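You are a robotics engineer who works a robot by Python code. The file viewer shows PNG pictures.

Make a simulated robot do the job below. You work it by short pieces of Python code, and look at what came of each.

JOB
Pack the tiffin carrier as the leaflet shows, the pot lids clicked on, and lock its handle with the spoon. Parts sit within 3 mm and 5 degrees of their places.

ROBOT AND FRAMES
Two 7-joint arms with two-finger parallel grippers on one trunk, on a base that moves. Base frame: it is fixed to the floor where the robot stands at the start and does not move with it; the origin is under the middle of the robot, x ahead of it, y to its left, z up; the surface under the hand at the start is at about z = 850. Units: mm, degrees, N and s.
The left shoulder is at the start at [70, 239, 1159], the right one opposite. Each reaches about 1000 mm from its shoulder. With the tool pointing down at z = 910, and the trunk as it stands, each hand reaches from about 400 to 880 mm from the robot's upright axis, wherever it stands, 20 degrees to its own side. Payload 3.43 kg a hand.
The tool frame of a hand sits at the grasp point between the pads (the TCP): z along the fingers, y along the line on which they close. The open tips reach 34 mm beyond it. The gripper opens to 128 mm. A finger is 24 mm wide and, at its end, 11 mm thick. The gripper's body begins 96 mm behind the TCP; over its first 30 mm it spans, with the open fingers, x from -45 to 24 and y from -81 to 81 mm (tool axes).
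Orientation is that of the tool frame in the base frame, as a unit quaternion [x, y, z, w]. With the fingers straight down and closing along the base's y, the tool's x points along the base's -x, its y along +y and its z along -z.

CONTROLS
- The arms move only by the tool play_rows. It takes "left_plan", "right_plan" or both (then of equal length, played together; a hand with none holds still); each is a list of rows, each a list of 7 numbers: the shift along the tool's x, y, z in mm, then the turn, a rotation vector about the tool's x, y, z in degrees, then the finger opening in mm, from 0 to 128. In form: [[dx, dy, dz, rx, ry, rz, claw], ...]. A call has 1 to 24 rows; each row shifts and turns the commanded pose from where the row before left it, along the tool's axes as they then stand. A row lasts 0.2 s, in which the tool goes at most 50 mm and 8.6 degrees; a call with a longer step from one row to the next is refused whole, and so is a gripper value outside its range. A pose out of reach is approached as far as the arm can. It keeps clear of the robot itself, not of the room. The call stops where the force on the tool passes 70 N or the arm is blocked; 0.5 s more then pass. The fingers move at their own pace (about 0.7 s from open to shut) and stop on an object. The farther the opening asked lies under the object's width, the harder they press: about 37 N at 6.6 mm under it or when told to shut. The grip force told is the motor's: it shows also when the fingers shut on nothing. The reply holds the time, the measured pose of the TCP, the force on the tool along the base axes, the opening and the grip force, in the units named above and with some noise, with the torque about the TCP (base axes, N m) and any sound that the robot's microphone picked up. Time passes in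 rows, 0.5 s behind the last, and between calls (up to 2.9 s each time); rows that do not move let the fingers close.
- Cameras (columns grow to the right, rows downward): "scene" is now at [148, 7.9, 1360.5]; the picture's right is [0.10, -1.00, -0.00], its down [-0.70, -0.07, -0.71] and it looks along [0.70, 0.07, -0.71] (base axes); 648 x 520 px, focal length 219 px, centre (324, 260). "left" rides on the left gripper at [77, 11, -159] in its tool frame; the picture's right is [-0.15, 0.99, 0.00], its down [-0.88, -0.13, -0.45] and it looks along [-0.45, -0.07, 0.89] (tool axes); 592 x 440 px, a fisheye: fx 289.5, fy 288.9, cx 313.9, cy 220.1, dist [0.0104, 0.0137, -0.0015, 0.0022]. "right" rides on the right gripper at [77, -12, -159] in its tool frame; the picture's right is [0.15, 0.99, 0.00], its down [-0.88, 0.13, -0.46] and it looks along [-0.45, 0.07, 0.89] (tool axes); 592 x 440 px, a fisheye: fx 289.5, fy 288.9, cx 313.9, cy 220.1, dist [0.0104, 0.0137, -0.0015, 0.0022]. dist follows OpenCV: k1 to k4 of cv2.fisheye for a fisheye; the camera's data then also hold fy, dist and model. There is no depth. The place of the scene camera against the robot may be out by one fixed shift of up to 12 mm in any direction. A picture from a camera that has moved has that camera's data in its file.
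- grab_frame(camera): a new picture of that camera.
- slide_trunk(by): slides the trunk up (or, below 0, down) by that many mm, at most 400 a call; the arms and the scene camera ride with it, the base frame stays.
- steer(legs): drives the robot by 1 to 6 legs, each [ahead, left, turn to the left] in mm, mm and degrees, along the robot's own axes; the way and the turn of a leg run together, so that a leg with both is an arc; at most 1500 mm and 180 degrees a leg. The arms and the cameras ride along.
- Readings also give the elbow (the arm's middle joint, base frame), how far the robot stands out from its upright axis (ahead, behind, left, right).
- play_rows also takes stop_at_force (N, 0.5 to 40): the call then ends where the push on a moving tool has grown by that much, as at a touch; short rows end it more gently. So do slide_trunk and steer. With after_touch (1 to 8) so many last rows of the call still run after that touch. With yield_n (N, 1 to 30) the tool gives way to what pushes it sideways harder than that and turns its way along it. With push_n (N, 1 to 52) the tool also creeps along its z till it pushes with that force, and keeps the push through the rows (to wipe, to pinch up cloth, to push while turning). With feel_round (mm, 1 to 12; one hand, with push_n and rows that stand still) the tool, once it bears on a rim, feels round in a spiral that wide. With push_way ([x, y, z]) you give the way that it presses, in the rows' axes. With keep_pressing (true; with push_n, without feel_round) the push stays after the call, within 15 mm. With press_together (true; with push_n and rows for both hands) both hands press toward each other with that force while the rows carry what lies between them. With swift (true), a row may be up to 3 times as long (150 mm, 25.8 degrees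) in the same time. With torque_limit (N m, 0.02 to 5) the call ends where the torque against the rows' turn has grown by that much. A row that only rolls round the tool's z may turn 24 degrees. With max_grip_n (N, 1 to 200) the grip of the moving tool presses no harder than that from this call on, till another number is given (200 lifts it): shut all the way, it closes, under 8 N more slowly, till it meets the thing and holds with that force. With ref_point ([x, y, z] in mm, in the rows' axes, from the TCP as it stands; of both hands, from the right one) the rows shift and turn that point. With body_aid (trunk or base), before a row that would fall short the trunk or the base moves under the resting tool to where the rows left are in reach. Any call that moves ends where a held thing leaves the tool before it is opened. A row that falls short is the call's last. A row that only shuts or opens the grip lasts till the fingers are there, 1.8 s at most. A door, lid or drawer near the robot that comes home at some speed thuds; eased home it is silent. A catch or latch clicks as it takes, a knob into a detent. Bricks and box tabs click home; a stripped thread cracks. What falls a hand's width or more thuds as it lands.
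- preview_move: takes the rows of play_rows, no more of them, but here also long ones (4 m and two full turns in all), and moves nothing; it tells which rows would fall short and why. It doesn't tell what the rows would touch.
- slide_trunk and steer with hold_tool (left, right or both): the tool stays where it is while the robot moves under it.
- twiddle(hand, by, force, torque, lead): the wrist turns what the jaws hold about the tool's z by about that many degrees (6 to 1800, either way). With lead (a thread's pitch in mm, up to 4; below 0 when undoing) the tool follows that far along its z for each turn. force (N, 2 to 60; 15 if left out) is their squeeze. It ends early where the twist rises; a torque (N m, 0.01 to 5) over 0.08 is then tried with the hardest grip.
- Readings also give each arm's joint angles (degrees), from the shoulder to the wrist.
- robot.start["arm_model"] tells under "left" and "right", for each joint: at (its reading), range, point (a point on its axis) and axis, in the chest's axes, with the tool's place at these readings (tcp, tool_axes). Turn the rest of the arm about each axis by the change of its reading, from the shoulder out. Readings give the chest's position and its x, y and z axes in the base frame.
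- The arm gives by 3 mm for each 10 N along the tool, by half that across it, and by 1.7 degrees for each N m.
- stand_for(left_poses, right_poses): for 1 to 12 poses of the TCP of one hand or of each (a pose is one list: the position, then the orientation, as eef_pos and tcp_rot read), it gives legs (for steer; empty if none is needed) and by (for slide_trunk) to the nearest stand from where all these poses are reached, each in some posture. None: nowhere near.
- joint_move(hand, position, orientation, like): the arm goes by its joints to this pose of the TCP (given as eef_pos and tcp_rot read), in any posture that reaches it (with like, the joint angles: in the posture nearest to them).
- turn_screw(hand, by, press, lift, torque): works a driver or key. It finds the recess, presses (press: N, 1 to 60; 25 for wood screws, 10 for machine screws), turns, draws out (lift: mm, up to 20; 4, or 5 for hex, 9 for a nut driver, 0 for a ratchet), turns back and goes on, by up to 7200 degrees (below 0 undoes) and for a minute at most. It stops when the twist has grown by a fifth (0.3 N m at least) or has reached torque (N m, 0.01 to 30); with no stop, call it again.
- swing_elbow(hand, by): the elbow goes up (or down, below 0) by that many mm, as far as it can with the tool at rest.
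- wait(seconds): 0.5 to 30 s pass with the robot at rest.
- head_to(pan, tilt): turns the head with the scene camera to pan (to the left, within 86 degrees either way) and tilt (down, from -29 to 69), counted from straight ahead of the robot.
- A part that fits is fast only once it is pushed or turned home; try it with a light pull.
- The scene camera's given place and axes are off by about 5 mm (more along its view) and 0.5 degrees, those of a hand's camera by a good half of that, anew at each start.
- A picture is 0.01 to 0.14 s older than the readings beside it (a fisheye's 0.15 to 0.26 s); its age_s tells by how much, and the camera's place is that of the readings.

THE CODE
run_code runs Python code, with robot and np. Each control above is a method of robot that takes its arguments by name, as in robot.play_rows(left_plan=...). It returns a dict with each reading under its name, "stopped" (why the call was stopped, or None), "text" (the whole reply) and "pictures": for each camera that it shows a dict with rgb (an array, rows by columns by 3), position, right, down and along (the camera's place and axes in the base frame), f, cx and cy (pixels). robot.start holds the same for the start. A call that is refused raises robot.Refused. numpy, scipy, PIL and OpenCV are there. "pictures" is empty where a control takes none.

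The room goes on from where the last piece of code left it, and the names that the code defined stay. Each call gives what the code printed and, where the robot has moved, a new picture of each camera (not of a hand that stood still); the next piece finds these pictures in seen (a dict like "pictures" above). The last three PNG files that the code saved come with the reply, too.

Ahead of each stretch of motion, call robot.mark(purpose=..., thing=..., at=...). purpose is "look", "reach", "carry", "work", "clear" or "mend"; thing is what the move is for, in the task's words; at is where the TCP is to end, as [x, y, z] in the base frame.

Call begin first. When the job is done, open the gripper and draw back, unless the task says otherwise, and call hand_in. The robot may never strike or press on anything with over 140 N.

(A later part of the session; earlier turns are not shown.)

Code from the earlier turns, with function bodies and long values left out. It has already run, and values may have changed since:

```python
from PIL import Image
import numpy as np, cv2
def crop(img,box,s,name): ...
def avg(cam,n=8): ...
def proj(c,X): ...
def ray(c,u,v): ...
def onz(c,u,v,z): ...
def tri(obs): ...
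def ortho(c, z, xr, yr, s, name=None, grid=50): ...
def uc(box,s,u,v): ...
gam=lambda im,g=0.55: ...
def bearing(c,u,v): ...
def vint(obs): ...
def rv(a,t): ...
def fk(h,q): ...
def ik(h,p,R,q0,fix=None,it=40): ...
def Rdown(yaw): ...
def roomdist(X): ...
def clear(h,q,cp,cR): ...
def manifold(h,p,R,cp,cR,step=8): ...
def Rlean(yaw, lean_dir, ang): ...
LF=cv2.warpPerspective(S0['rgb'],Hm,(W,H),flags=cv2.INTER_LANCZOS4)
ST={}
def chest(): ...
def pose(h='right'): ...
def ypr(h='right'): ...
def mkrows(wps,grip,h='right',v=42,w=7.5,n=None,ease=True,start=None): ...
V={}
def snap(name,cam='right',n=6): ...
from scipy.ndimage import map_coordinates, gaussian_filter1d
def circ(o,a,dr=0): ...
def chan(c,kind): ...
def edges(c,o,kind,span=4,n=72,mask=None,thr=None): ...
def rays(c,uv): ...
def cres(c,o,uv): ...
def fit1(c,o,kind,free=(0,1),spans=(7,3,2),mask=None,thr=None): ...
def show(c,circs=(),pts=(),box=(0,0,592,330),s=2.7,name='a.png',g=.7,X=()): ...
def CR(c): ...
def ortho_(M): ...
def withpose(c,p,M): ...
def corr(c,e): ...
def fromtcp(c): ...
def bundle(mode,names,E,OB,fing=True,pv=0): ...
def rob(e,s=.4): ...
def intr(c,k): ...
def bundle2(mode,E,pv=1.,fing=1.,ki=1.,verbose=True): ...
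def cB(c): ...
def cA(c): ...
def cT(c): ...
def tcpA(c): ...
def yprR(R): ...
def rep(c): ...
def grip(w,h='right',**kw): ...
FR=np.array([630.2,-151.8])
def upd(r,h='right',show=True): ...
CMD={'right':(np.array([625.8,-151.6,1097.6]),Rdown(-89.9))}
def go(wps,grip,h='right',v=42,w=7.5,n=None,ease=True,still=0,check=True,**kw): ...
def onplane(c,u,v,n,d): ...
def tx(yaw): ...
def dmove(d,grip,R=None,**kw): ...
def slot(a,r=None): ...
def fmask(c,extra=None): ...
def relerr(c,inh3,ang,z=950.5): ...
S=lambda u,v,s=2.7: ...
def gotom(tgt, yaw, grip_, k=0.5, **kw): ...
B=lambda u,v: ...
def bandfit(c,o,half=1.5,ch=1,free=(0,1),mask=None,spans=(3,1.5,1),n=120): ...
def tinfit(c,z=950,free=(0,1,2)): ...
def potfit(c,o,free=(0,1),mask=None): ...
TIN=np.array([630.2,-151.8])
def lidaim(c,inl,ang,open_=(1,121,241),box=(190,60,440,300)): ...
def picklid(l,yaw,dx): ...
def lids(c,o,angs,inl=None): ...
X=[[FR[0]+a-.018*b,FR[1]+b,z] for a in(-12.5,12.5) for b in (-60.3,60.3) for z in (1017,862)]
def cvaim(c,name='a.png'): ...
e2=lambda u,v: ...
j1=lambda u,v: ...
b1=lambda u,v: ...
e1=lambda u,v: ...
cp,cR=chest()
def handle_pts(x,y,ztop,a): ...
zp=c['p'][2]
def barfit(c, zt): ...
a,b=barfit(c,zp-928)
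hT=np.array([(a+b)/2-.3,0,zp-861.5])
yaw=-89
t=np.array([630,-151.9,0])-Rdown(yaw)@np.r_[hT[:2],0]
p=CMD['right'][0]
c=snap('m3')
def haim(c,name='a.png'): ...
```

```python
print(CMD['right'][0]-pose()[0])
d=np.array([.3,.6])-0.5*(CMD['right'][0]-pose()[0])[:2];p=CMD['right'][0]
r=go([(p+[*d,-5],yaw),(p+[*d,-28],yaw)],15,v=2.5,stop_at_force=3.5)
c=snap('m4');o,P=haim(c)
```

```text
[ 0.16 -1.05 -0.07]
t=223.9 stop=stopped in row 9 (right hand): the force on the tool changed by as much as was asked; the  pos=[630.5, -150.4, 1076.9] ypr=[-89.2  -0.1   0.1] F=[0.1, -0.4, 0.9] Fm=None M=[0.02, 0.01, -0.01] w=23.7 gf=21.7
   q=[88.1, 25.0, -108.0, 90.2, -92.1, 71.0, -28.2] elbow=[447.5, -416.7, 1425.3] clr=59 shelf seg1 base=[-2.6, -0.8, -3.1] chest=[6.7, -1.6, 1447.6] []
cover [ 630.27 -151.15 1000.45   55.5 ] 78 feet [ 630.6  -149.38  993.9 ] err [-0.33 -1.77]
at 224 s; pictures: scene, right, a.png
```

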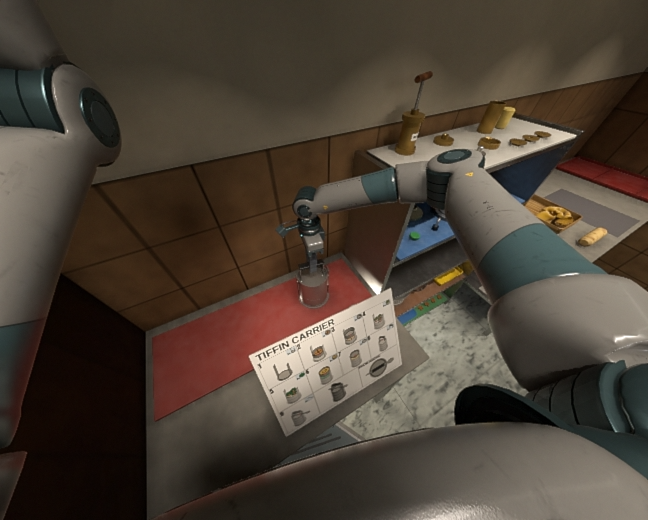

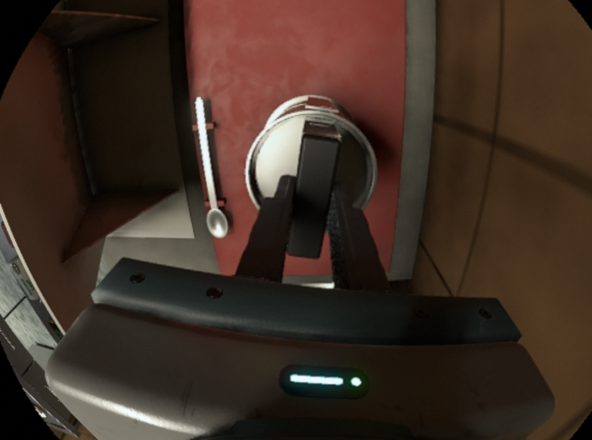

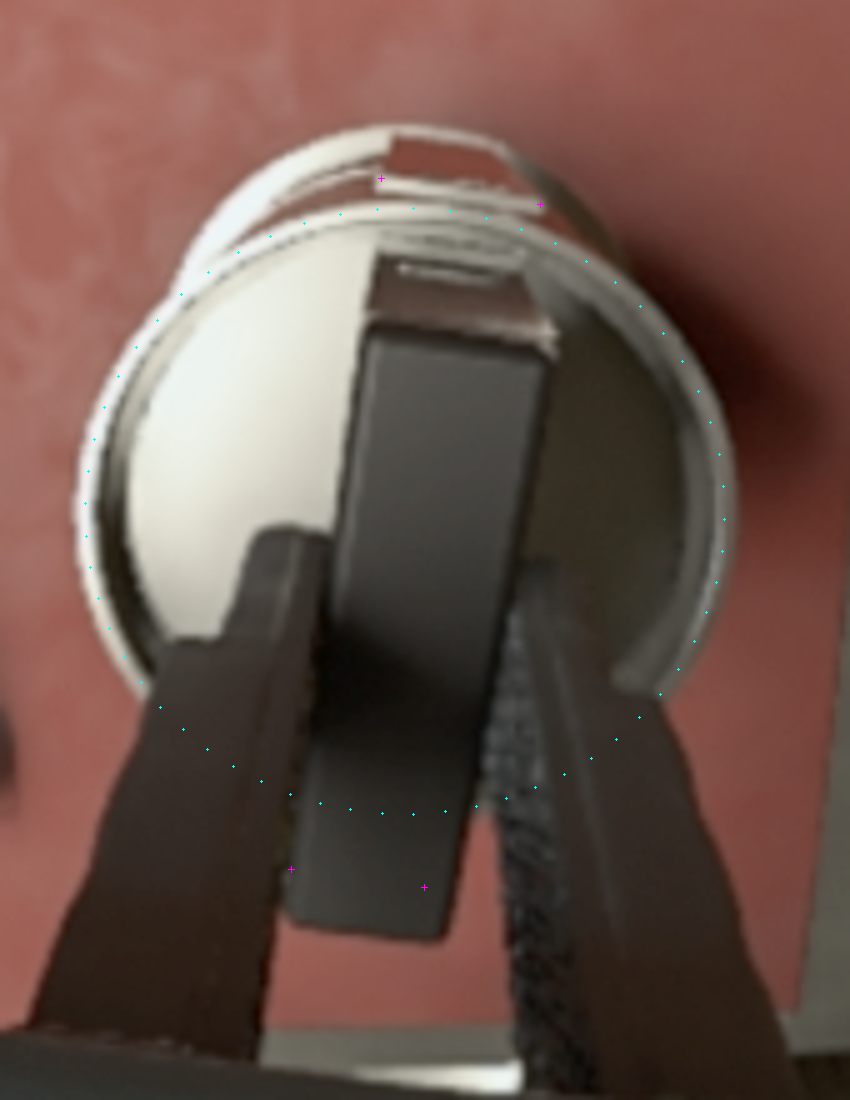

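```python
p=CMD['right'][0]
r=go([(p+[-.4,-1.7,.6],yaw)],15,n=1)
r=dmove([0,0,-10],15,R=yaw,v=1.6,stop_at_force=3.5)
c=snap('m5');o,P=haim(c)
```

```text
t=224.7 stop=None pos=[629.6, -153.5, 1077.2] ypr=[-89.2  -0.2   0. ] F=[-0.1, 1.1, -0.9] Fm=None M=[0.0, -0.01, -0.02] w=23.7 gf=21.5
   q=[88.2, 25.2, -108.0, 90.4, -92.2, 71.1, -28.2] elbow=[449.4, -419.0, 1425.2] clr=59 shelf seg1 base=[-2.6, -0.8, -3.1] chest=[6.6, -1.7, 1447.6] []
t=226.6 stop=stopped in row 7 (right hand): the force on the tool changed by as much as was asked; the  pos=[630.3, -152.7, 1073.5] ypr=[-89.2  -0.   -0.2] F=[-0.2, 0.3, 1.0] Fm=None M=[-0.02, 0.04, 0.0] w=23.7 gf=21.9
   q=[87.8, 25.1, -108.1, 90.0, -92.5, 70.9, -28.3] elbow=[449.5, -419.6, 1421.0] clr=58 shelf seg1 base=[-2.6, -0.8, -3.1] chest=[6.5, -1.5, 1447.6] []
cover [ 630.76 -151.8  1002.17   55.5 ] 74 feet [ 630.29 -152.03  990.5 ] err [0.47 0.24]
at 227 s; pictures: scene, right, a.png
```

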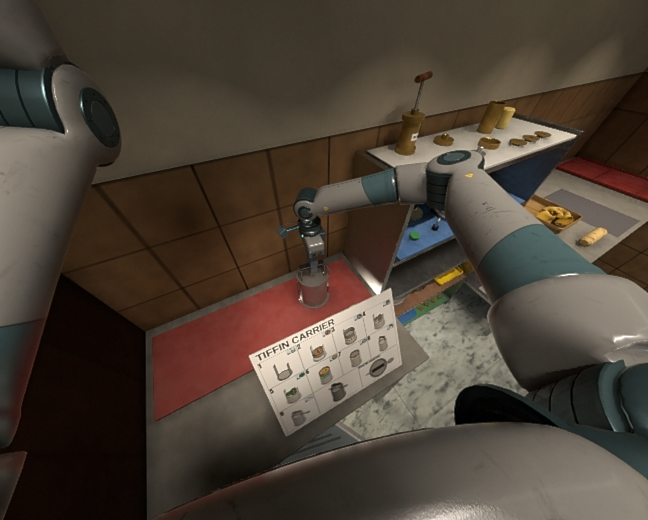

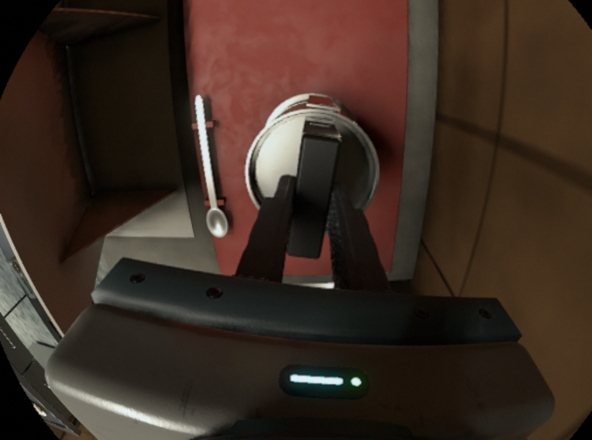

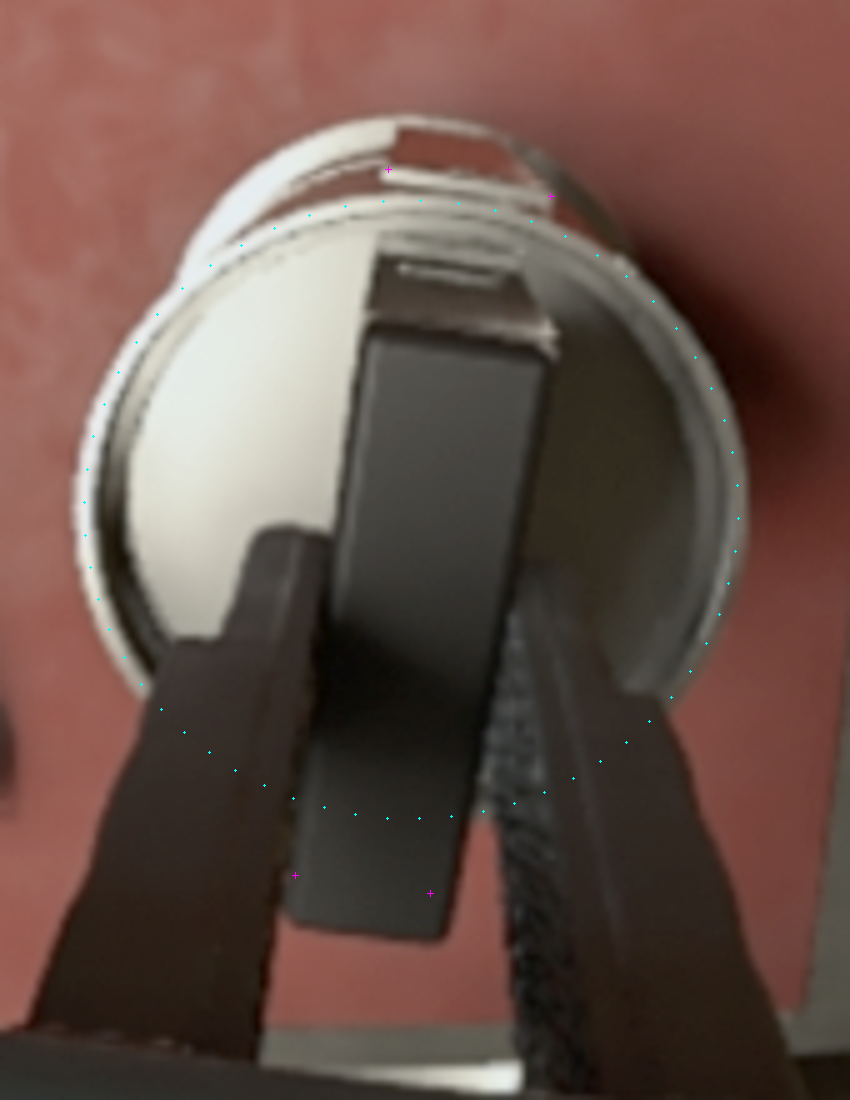

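```python
print(pose(), CMD)
print(list(V.keys()))
print(X)
```

```text
(array([ 630.3, -152.7, 1073.5]), array([[-0.01,  1.  ,  0.  ],
       [ 1.  ,  0.01, -0.  ],
       [-0.  , -0.  , -1.  ]])) {'right': (array([ 629.92, -152.9 , 1073.5 ]), array([[-0.02,  1.  ,  0.  ],
       [ 1.  ,  0.02, -0.  ],
       [-0.  ,  0.  , -1.  ]]))}
['a1', 'a2', 'a3', 'a4', 'R0', 'L0', 'b1', 'b2', 'b3', 'b4', 'b5', 'b6', 'c1', 'c2', 'c3', 'c4', 'c5', 'c6', 'c7', 'c8', 'd1', 'd2', 'd3', 'd4', 'd5', 'd6', 'd7', 'e1', 'e2', 'e3', 'e4', 'e5', 'e6', 'e7', 'f1', 'f2', 'f3', 'f4', 'f5', 'f6', 'f7', 'g1', 'g2', 'g3', 'g4', 'g5', 'g6', 'g7', 'g8', 'h1', 'h2', 'h3', 'h4', 'h5', 'h6', 'h7', 'i1', 'i2', 'i3', 'i4', 'i5', 'i6', 'i7', 'i8', 'j1', 'j2', 'j3', 'j4', 'j5', 'k1', 'k2', 'k3', 'k4', 'k5', 'k6', 'k7', 'l1', 'm1', 'm2', 'm3', 'm4', 'm5']
[[np.float64(618.7854000000001), np.float64(-212.10000000000002), 1017], [np.float64(618.7854000000001), np.float64(-212.10000000000002), 862], [np.float64(616.6146), np.float64(-91.50000000000001), 1017], [np.float64(616.6146), np.float64(-91.50000000000001), 862], [np.float64(643.7854000000001), np.float64(-212.10000000000002), 1017], [np.float64(643.7854000000001), np.float64(-212.10000000000002), 862], [np.float64(641.6146), np.float64(-91.50000000000001), 1017], [np.float64(641.6146), np.float64(-91.50000000000001), 862]]
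at 227 s; pictures: none, as the robot has not moved
```

```python
robot.mark(purpose="clear",thing="handle",at=[630,-153,1118])
grip(44)
r=dmove([0,0,44],44,still=2)
c=snap('n1'); show(cB(c),circs=[[*TIN,1001.5,55.5]],X=X,name='a.png')
c=snap('n1s','scene'); Image.fromarray(c['rgb']).resize((1296,1040),Image.BICUBIC).save('b.png')
```

```text
t=226.9 stop=None pos=[631.1, -152.1, 1072.8] ypr=[-89.2   0.   -0. ] F=[0.2, 0.3, 1.2] Fm=[0.03, 0.35, 0.18] M=[-0.02, -0.03, 0.0] w=44.2 gf=0.0
   q=[87.8, 25.1, -108.1, 89.9, -92.4, 70.9, -28.4] elbow=[447.4, -416.9, 1424.6] clr=57 shelf seg1 base=[-2.6, -0.8, -3.1] chest=[6.5, -1.6, 1447.6] []
t=228.0 stop=None pos=[630.9, -153.4, 1116.4] ypr=[-89.2   0.   -0. ] F=[0.7, -0.6, 0.5] Fm=[-0.48, -0.06, 0.42] M=[0.02, 0.01, 0.01] w=44.2 gf=0.1
   q=[91.2, 26.0, -106.2, 92.1, -89.8, 74.2, -28.1] elbow=[445.3, -424.2, 1446.6] clr=74 shelf seg1 base=[-2.6, -0.8, -3.1] chest=[6.8, -1.7, 1447.6] []
at 228 s; pictures: scene, right, a.png, b.png
```

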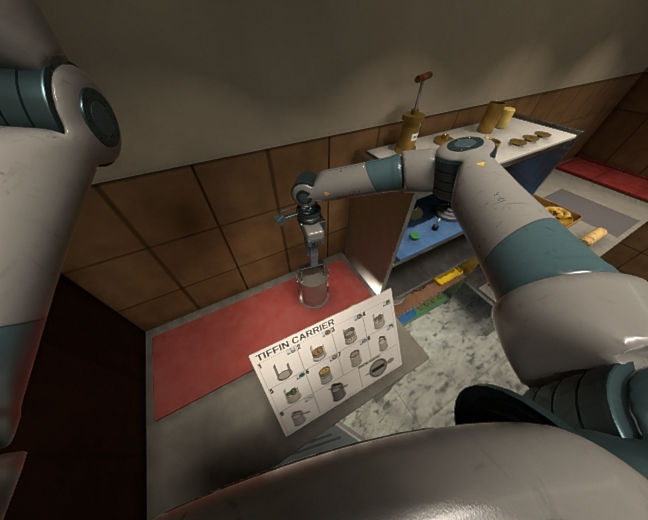

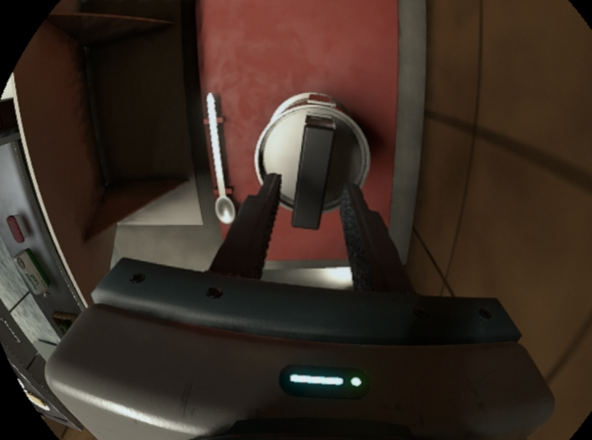

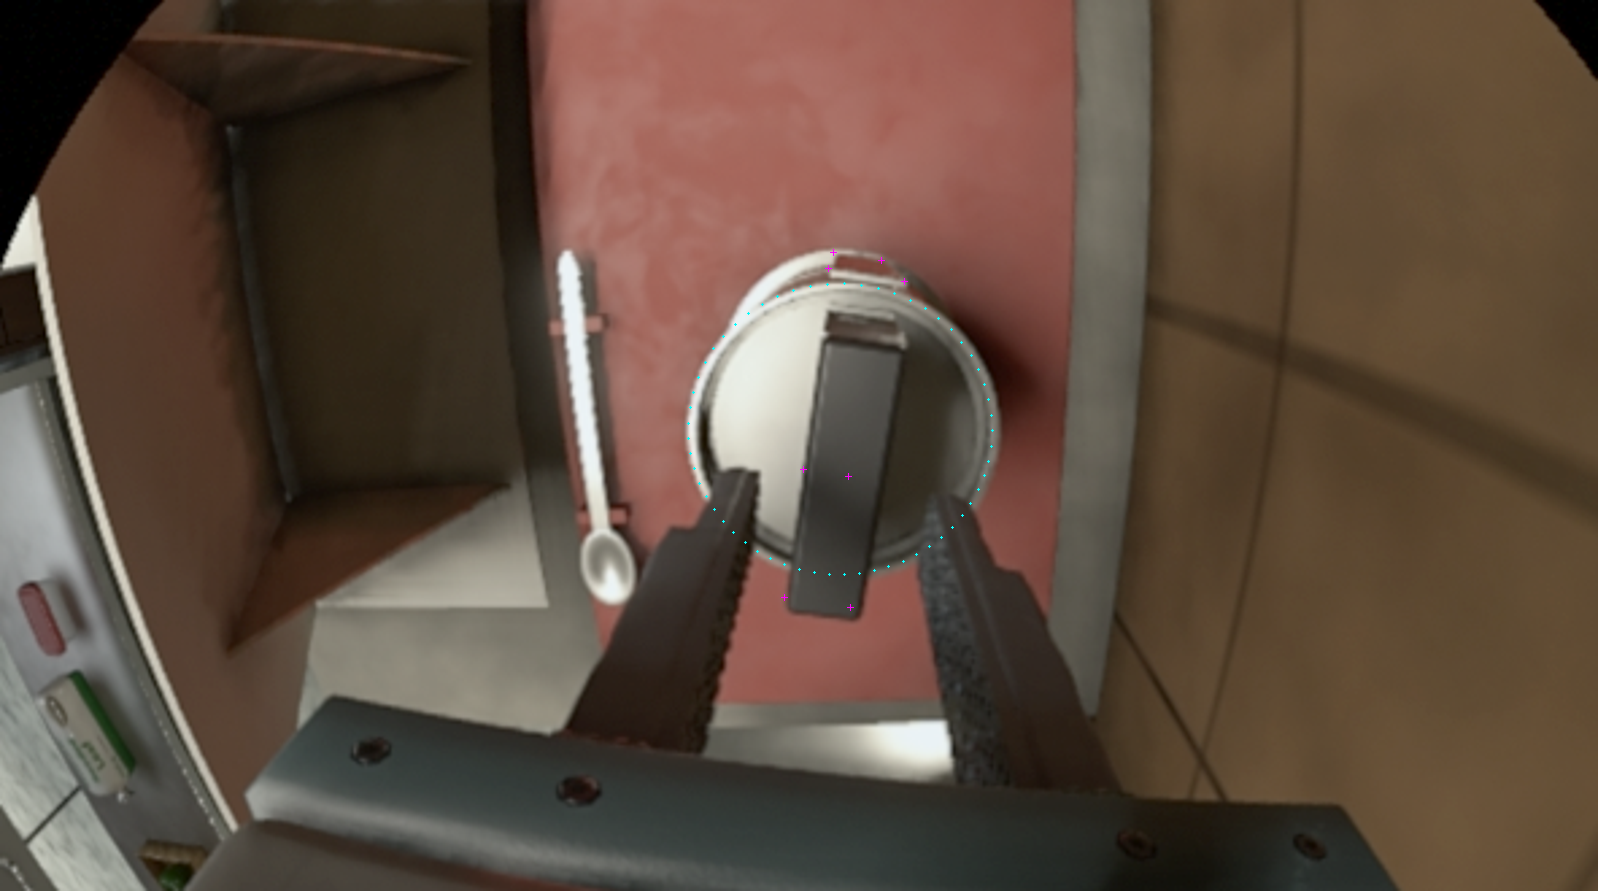

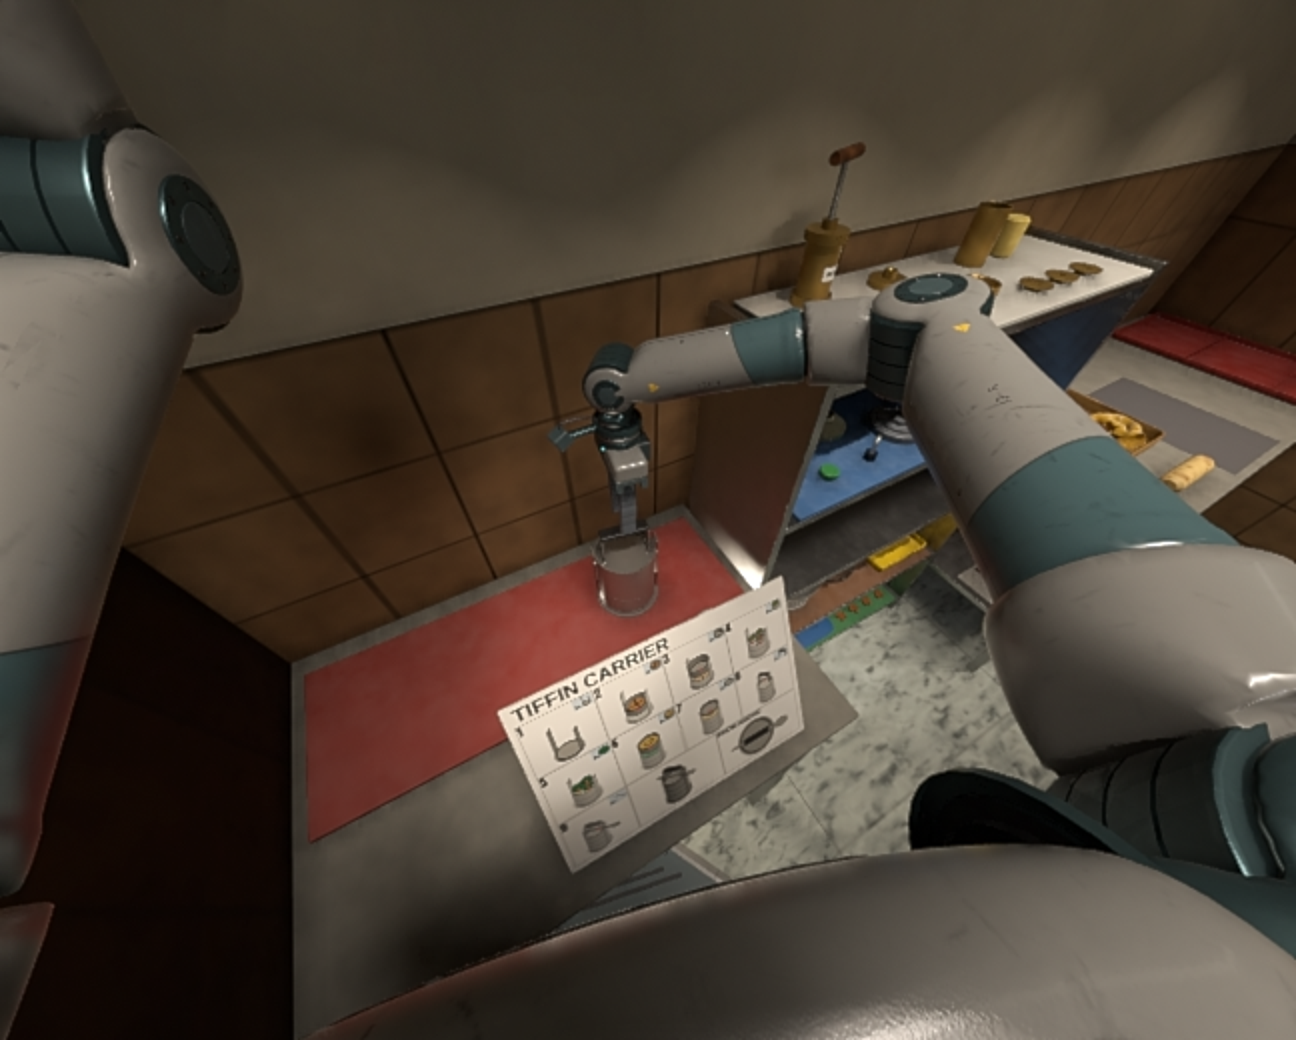

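```python
print(type(LF), getattr(LF,'shape',None))
Image.fromarray(LF).save('a.png')
ims=[]
for k in ['k2','k4','d5','n1']:
    im=ortho(cB(V[k]),875,(455,545),(-325,-90),5,None,0)
    ims.append(gam(im,1.0))
Image.fromarray(np.vstack(ims)).save('b.png')
for k in ['k2','k4','d5','n1']: print(k,V[k]['p'],cB(V[k])['position'])
```

```text
<class 'numpy.ndarray'> (2970, 4200, 3)
k2 [ 609.6 -301.2  926. ] [ 581.05 -200.93 1069.99]
k4 [ 606.6 -302.2  901.1] [ 578.08 -202.34 1045.38]
d5 [ 618.4 -131.6  957.3] [ 569.47  -70.81 1117.03]
n1 [ 630.9 -153.4 1116.4] [ 619.19  -76.49 1276.25]
at 228 s; pictures: b.png
```

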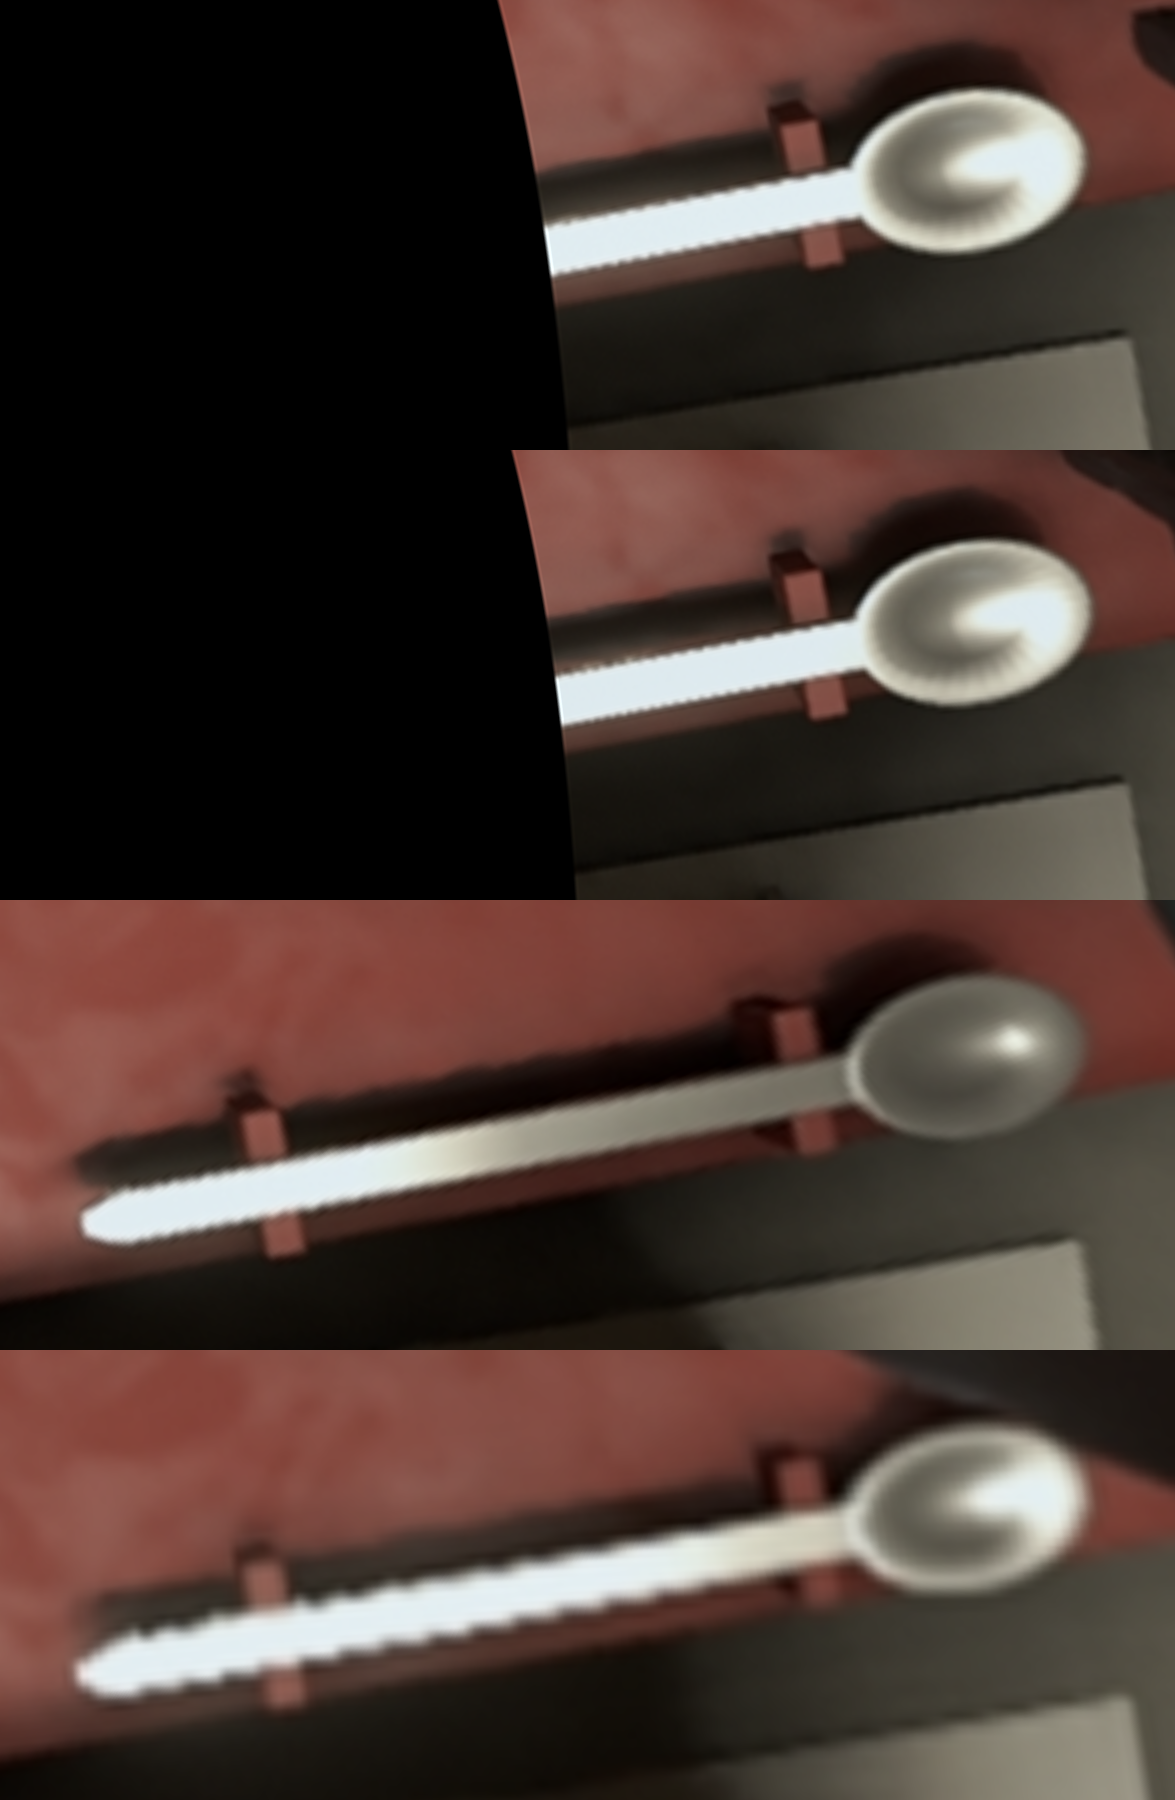

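```python
Image.fromarray(LF).resize((1680,1188),Image.LANCZOS).save('a.png')
Image.fromarray(LF[1950:2970,:]).resize((2000,486),Image.LANCZOS).save('b.png')
Image.fromarray(LF[1950:2970,2500:4200]).save('c.png')
```

```text
at 228 s; pictures: a.png, b.png, c.png
```

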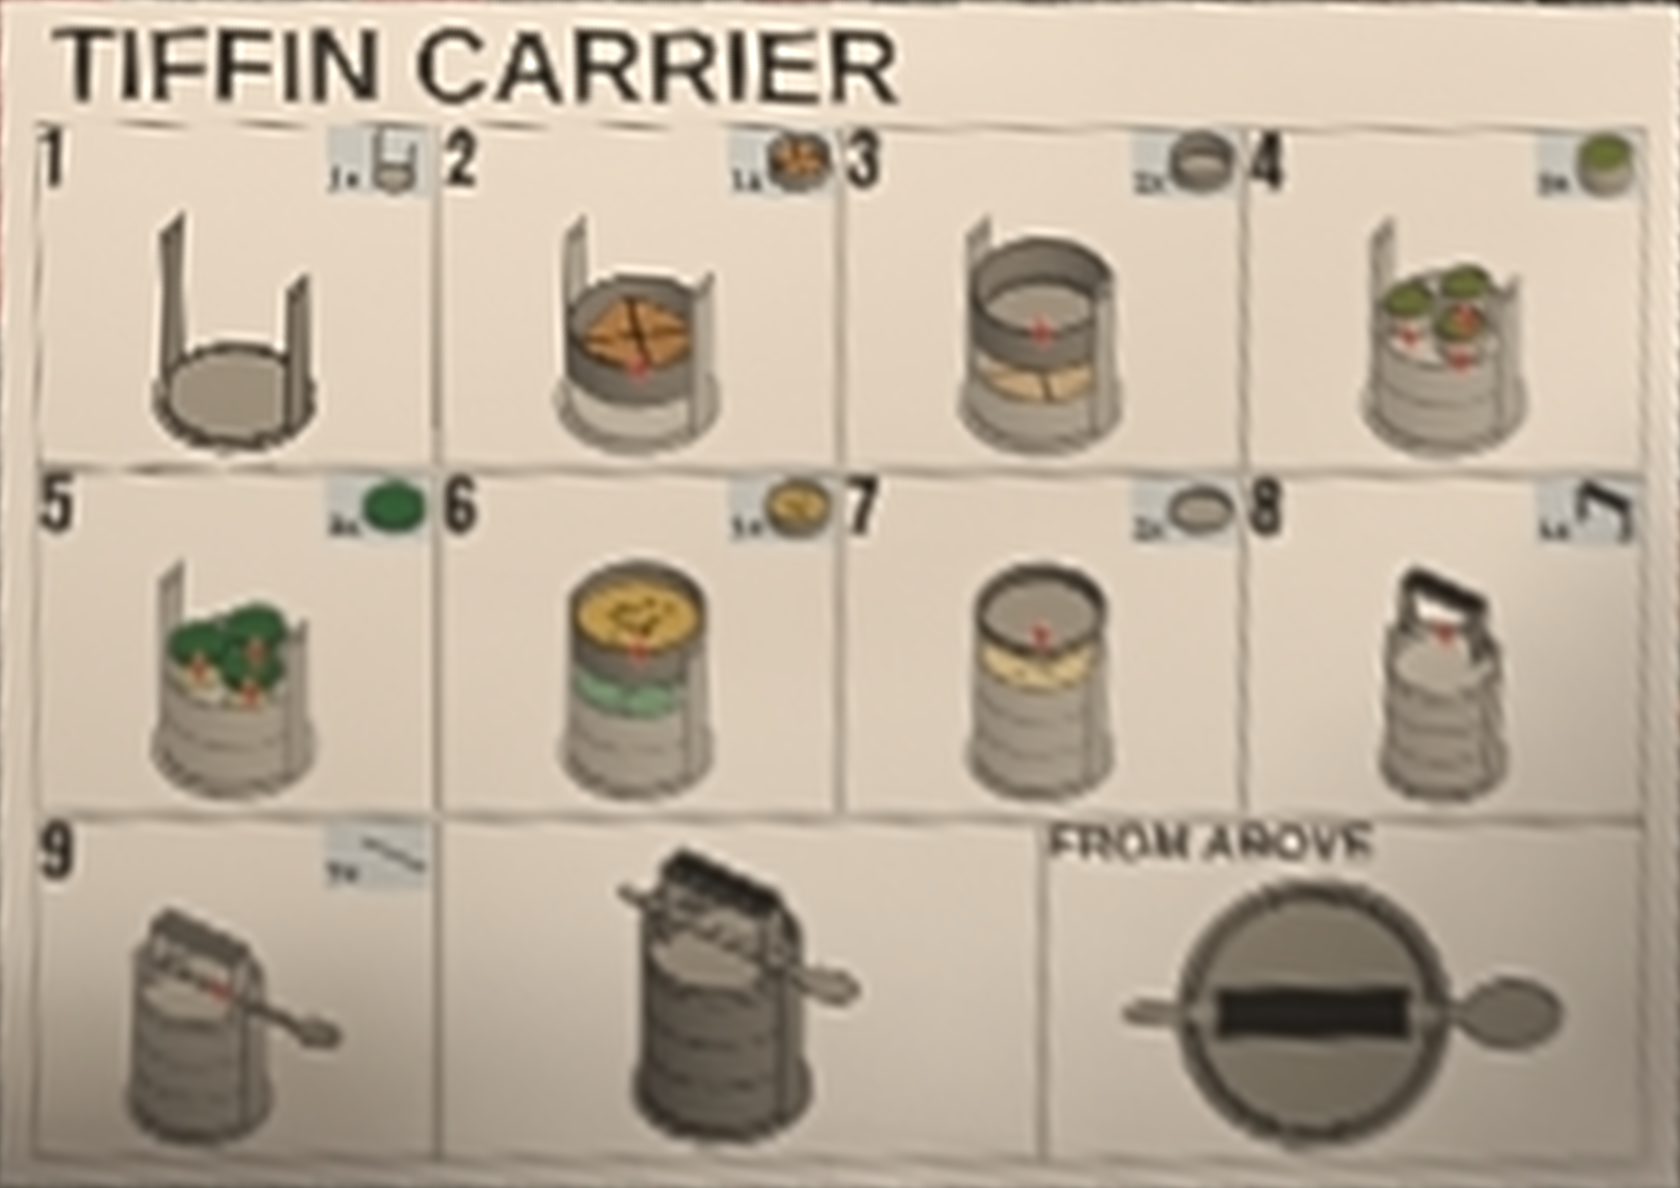

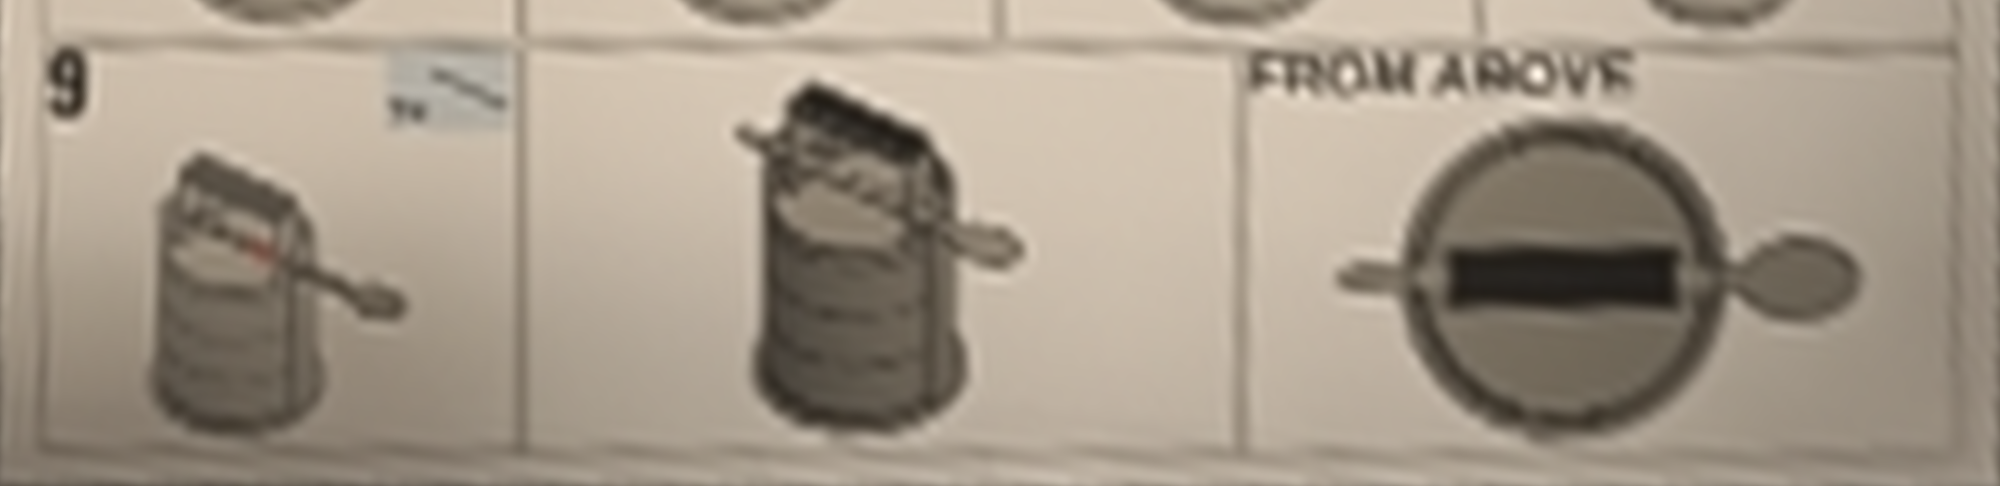

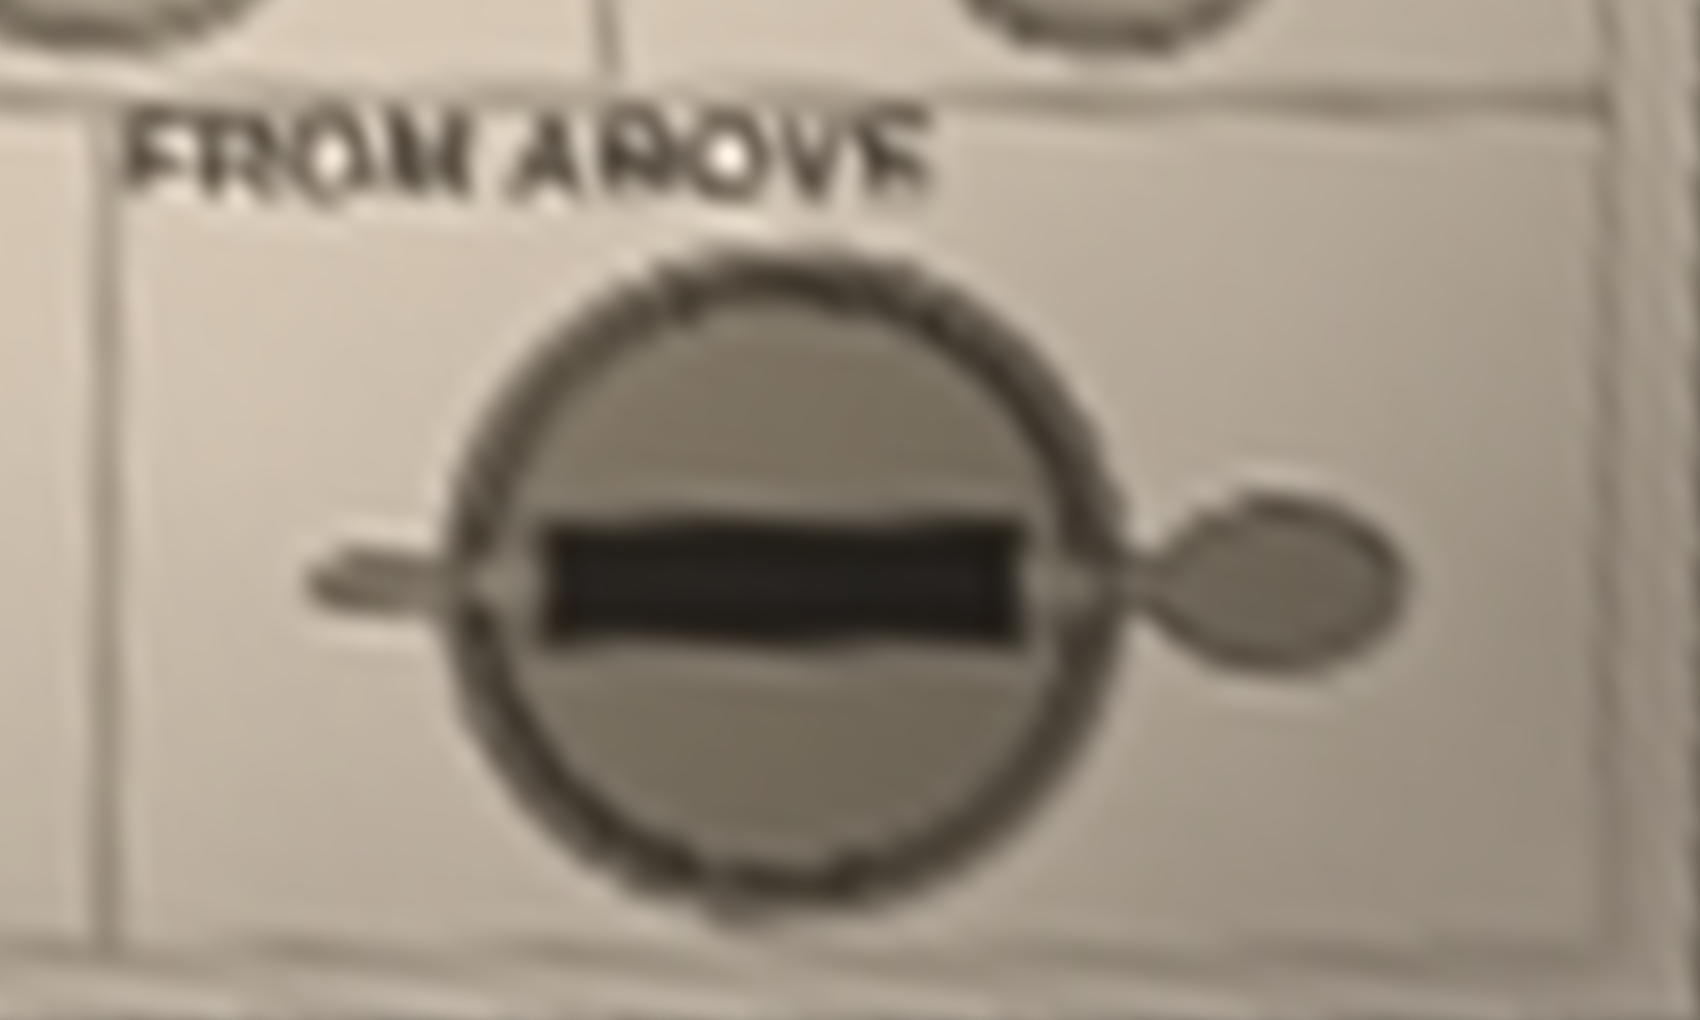

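```python
c=V['n1'];ct=cT(c)
for uvp in [(122,258),(498,298),(92,296),(521,336),(47,362),(553,400)]:
    print(uvp,[np.round(onz(ct,*uvp,z),1) for z in(-96,-104,-112,-126)])
Image.fromarray(gam(c['rgb'],.7)).resize((1480,1100),Image.BICUBIC).save('a.png')
im=V['n1s']['rgb'];Image.fromarray(gam(im,.7)).crop((260,160,380,320)).resize((960,1280),Image.BICUBIC).save('b.png')
SP0=np.array([480.5,-106.3,0]);SA=np.array([np.sin(np.radians(10.3)),-np.cos(np.radians(10.3)),0])
cp,cR=chest()
for ln_ in (10,15,18,22):
    R=Rlean(-79.7,100.3,ln_);C=SP0+131*SA+[0,0,868];p=C-R@[12,0,34.5]
    B=np.array([p+R@[x,y,z] for x in(-45,-10,24) for y in(81,) for z in(-96,-126)])
    print(ln_,np.round(p,1),[(round(np.hypot(*(b[:2]-FR[:2])),1),round(b[2])) for b in B])
    print('   ',[(round(m[0][2]),round(m[1]),m[2],m[3]) for m in manifold('right',p,R,cp,cR,8)])
```

```text
(122, 258) [array([ 22.8, -63. , -96. ]), array([  29.6,  -56.5, -104. ]), array([  36.4,  -49.9, -112. ]), array([  48.3,  -38.4, -126. ])]
(498, 298) [array([ 23.5,  63.5, -96. ]), array([  30.2,   54.2, -104. ]), array([  36.9,   45. , -112. ]), array([  48.7,   28.7, -126. ])]
(92, 296) [array([  0.8, -83.4, -96. ]), array([  10.4,  -74.3, -104. ]), array([  19.9,  -65.2, -112. ]), array([  36.6,  -49.2, -126. ])]
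(521, 336) [array([  1.6,  92.1, -96. ]), array([  11. ,   79.3, -104. ]), array([  20.5,   66.4, -112. ]), array([  37.1,   43.9, -126. ])]
(47, 362) [array([ -77.1, -154.5,  -96. ]), array([ -57.8, -136.5, -104. ]), array([ -38.5, -118.4, -112. ]), array([  -4.7,  -86.9, -126. ])]
(553, 400) [array([-81.3, 197.2, -96. ]), array([ -61.5,  171.1, -104. ]), array([ -41.6,  145.1, -112. ]), array([  -6.9,   99.5, -126. ])]
10 [ 505.  -240.9  904.1] [(np.float64(109.6), 1006), (np.float64(105.3), 1036), (np.float64(82.5), 1000), (np.float64(78.9), 1030), (np.float64(63.3), 994), (np.float64(61.4), 1024)]
    [(-60, -36, 'leaflet', np.int64(2)), (-68, -27, 'leaflet', np.int64(2)), (-76, -19, 'leaflet', np.int64(2)), (-84, -10, 'leaflet', np.int64(2)), (-92, -1, 'leaflet', np.int64(2)), (-100, 6, 'leaflet', np.int64(2)), (-108, 13, 'leaflet', np.int64(2)), (-116, 17, 'leaflet', np.int64(2)), (-124, 20, 'leaflet', np.int64(2)), (-132, 20, 'leaflet', np.int64(2)), (-140, 20, 'leaflet', np.int64(2))]
15 [ 504.4 -237.8  904.4] [(np.float64(99.5), 1009), (np.float64(93.3), 1038), (np.float64(74.7), 1000), (np.float64(70.1), 1029), (np.float64(59.8), 991), (np.float64(58.5), 1020)]
    [(-60, -43, 'leaflet', np.int64(2)), (-68, -33, 'leaflet', np.int64(2)), (-76, -24, 'leaflet', np.int64(2)), (-84, -15, 'leaflet', np.int64(2)), (-92, -5, 'leaflet', np.int64(2)), (-100, 4, 'leaflet', np.int64(2)), (-108, 11, 'leaflet', np.int64(2)), (-116, 15, 'leaflet', np.int64(2)), (-124, 19, 'leaflet', np.int64(2)), (-132, 19, 'leaflet', np.int64(2)), (-140, 19, 'leaflet', np.int64(2))]
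18 [ 504.1 -235.9  904.5] [(np.float64(93.6), 1010), (np.float64(86.5), 1038), (np.float64(70.6), 999), (np.float64(65.8), 1027), (np.float64(58.7), 988), (np.float64(58.2), 1017)]
    [(-60, -47, 'leaflet', np.int64(2)), (-68, -37, 'leaflet', np.int64(2)), (-76, -28, 'leaflet', np.int64(2)), (-84, -18, 'leaflet', np.int64(2)), (-92, -8, 'leaflet', np.int64(2)), (-100, 2, 'leaflet', np.int64(2)), (-108, 9, 'leaflet', np.int64(2)), (-116, 14, 'leaflet', np.int64(2)), (-124, 17, 'leaflet', np.int64(2)), (-132, 18, 'leaflet', np.int64(2)), (-140, 18, 'leaflet', np.int64(2))]
22 [ 503.6 -233.4  904.5] [(np.float64(86.1), 1010), (np.float64(78.1), 1038), (np.float64(65.9), 997), (np.float64(61.4), 1025), (np.float64(58.2), 985), (np.float64(59.3), 1012)]
    [(-60, -51, 'leaflet', np.int64(2)), (-68, -45, 'leaflet', np.int64(2)), (-76, -34, 'leaflet', np.int64(2)), (-84, -24, 'leaflet', np.int64(2)), (-92, -13, 'leaflet', np.int64(2)), (-100, -3, 'leaflet', np.int64(2)), (-108, 6, 'leaflet', np.int64(2)), (-116, 13, 'leaflet', np.int64(2)), (-124, 16, 'leaflet', np.int64(2)), (-132, 17, 'leaflet', np.int64(2)), (-140, 17, 'leaflet', np.int64(2))]
at 228 s; pictures: a.png, b.png
```

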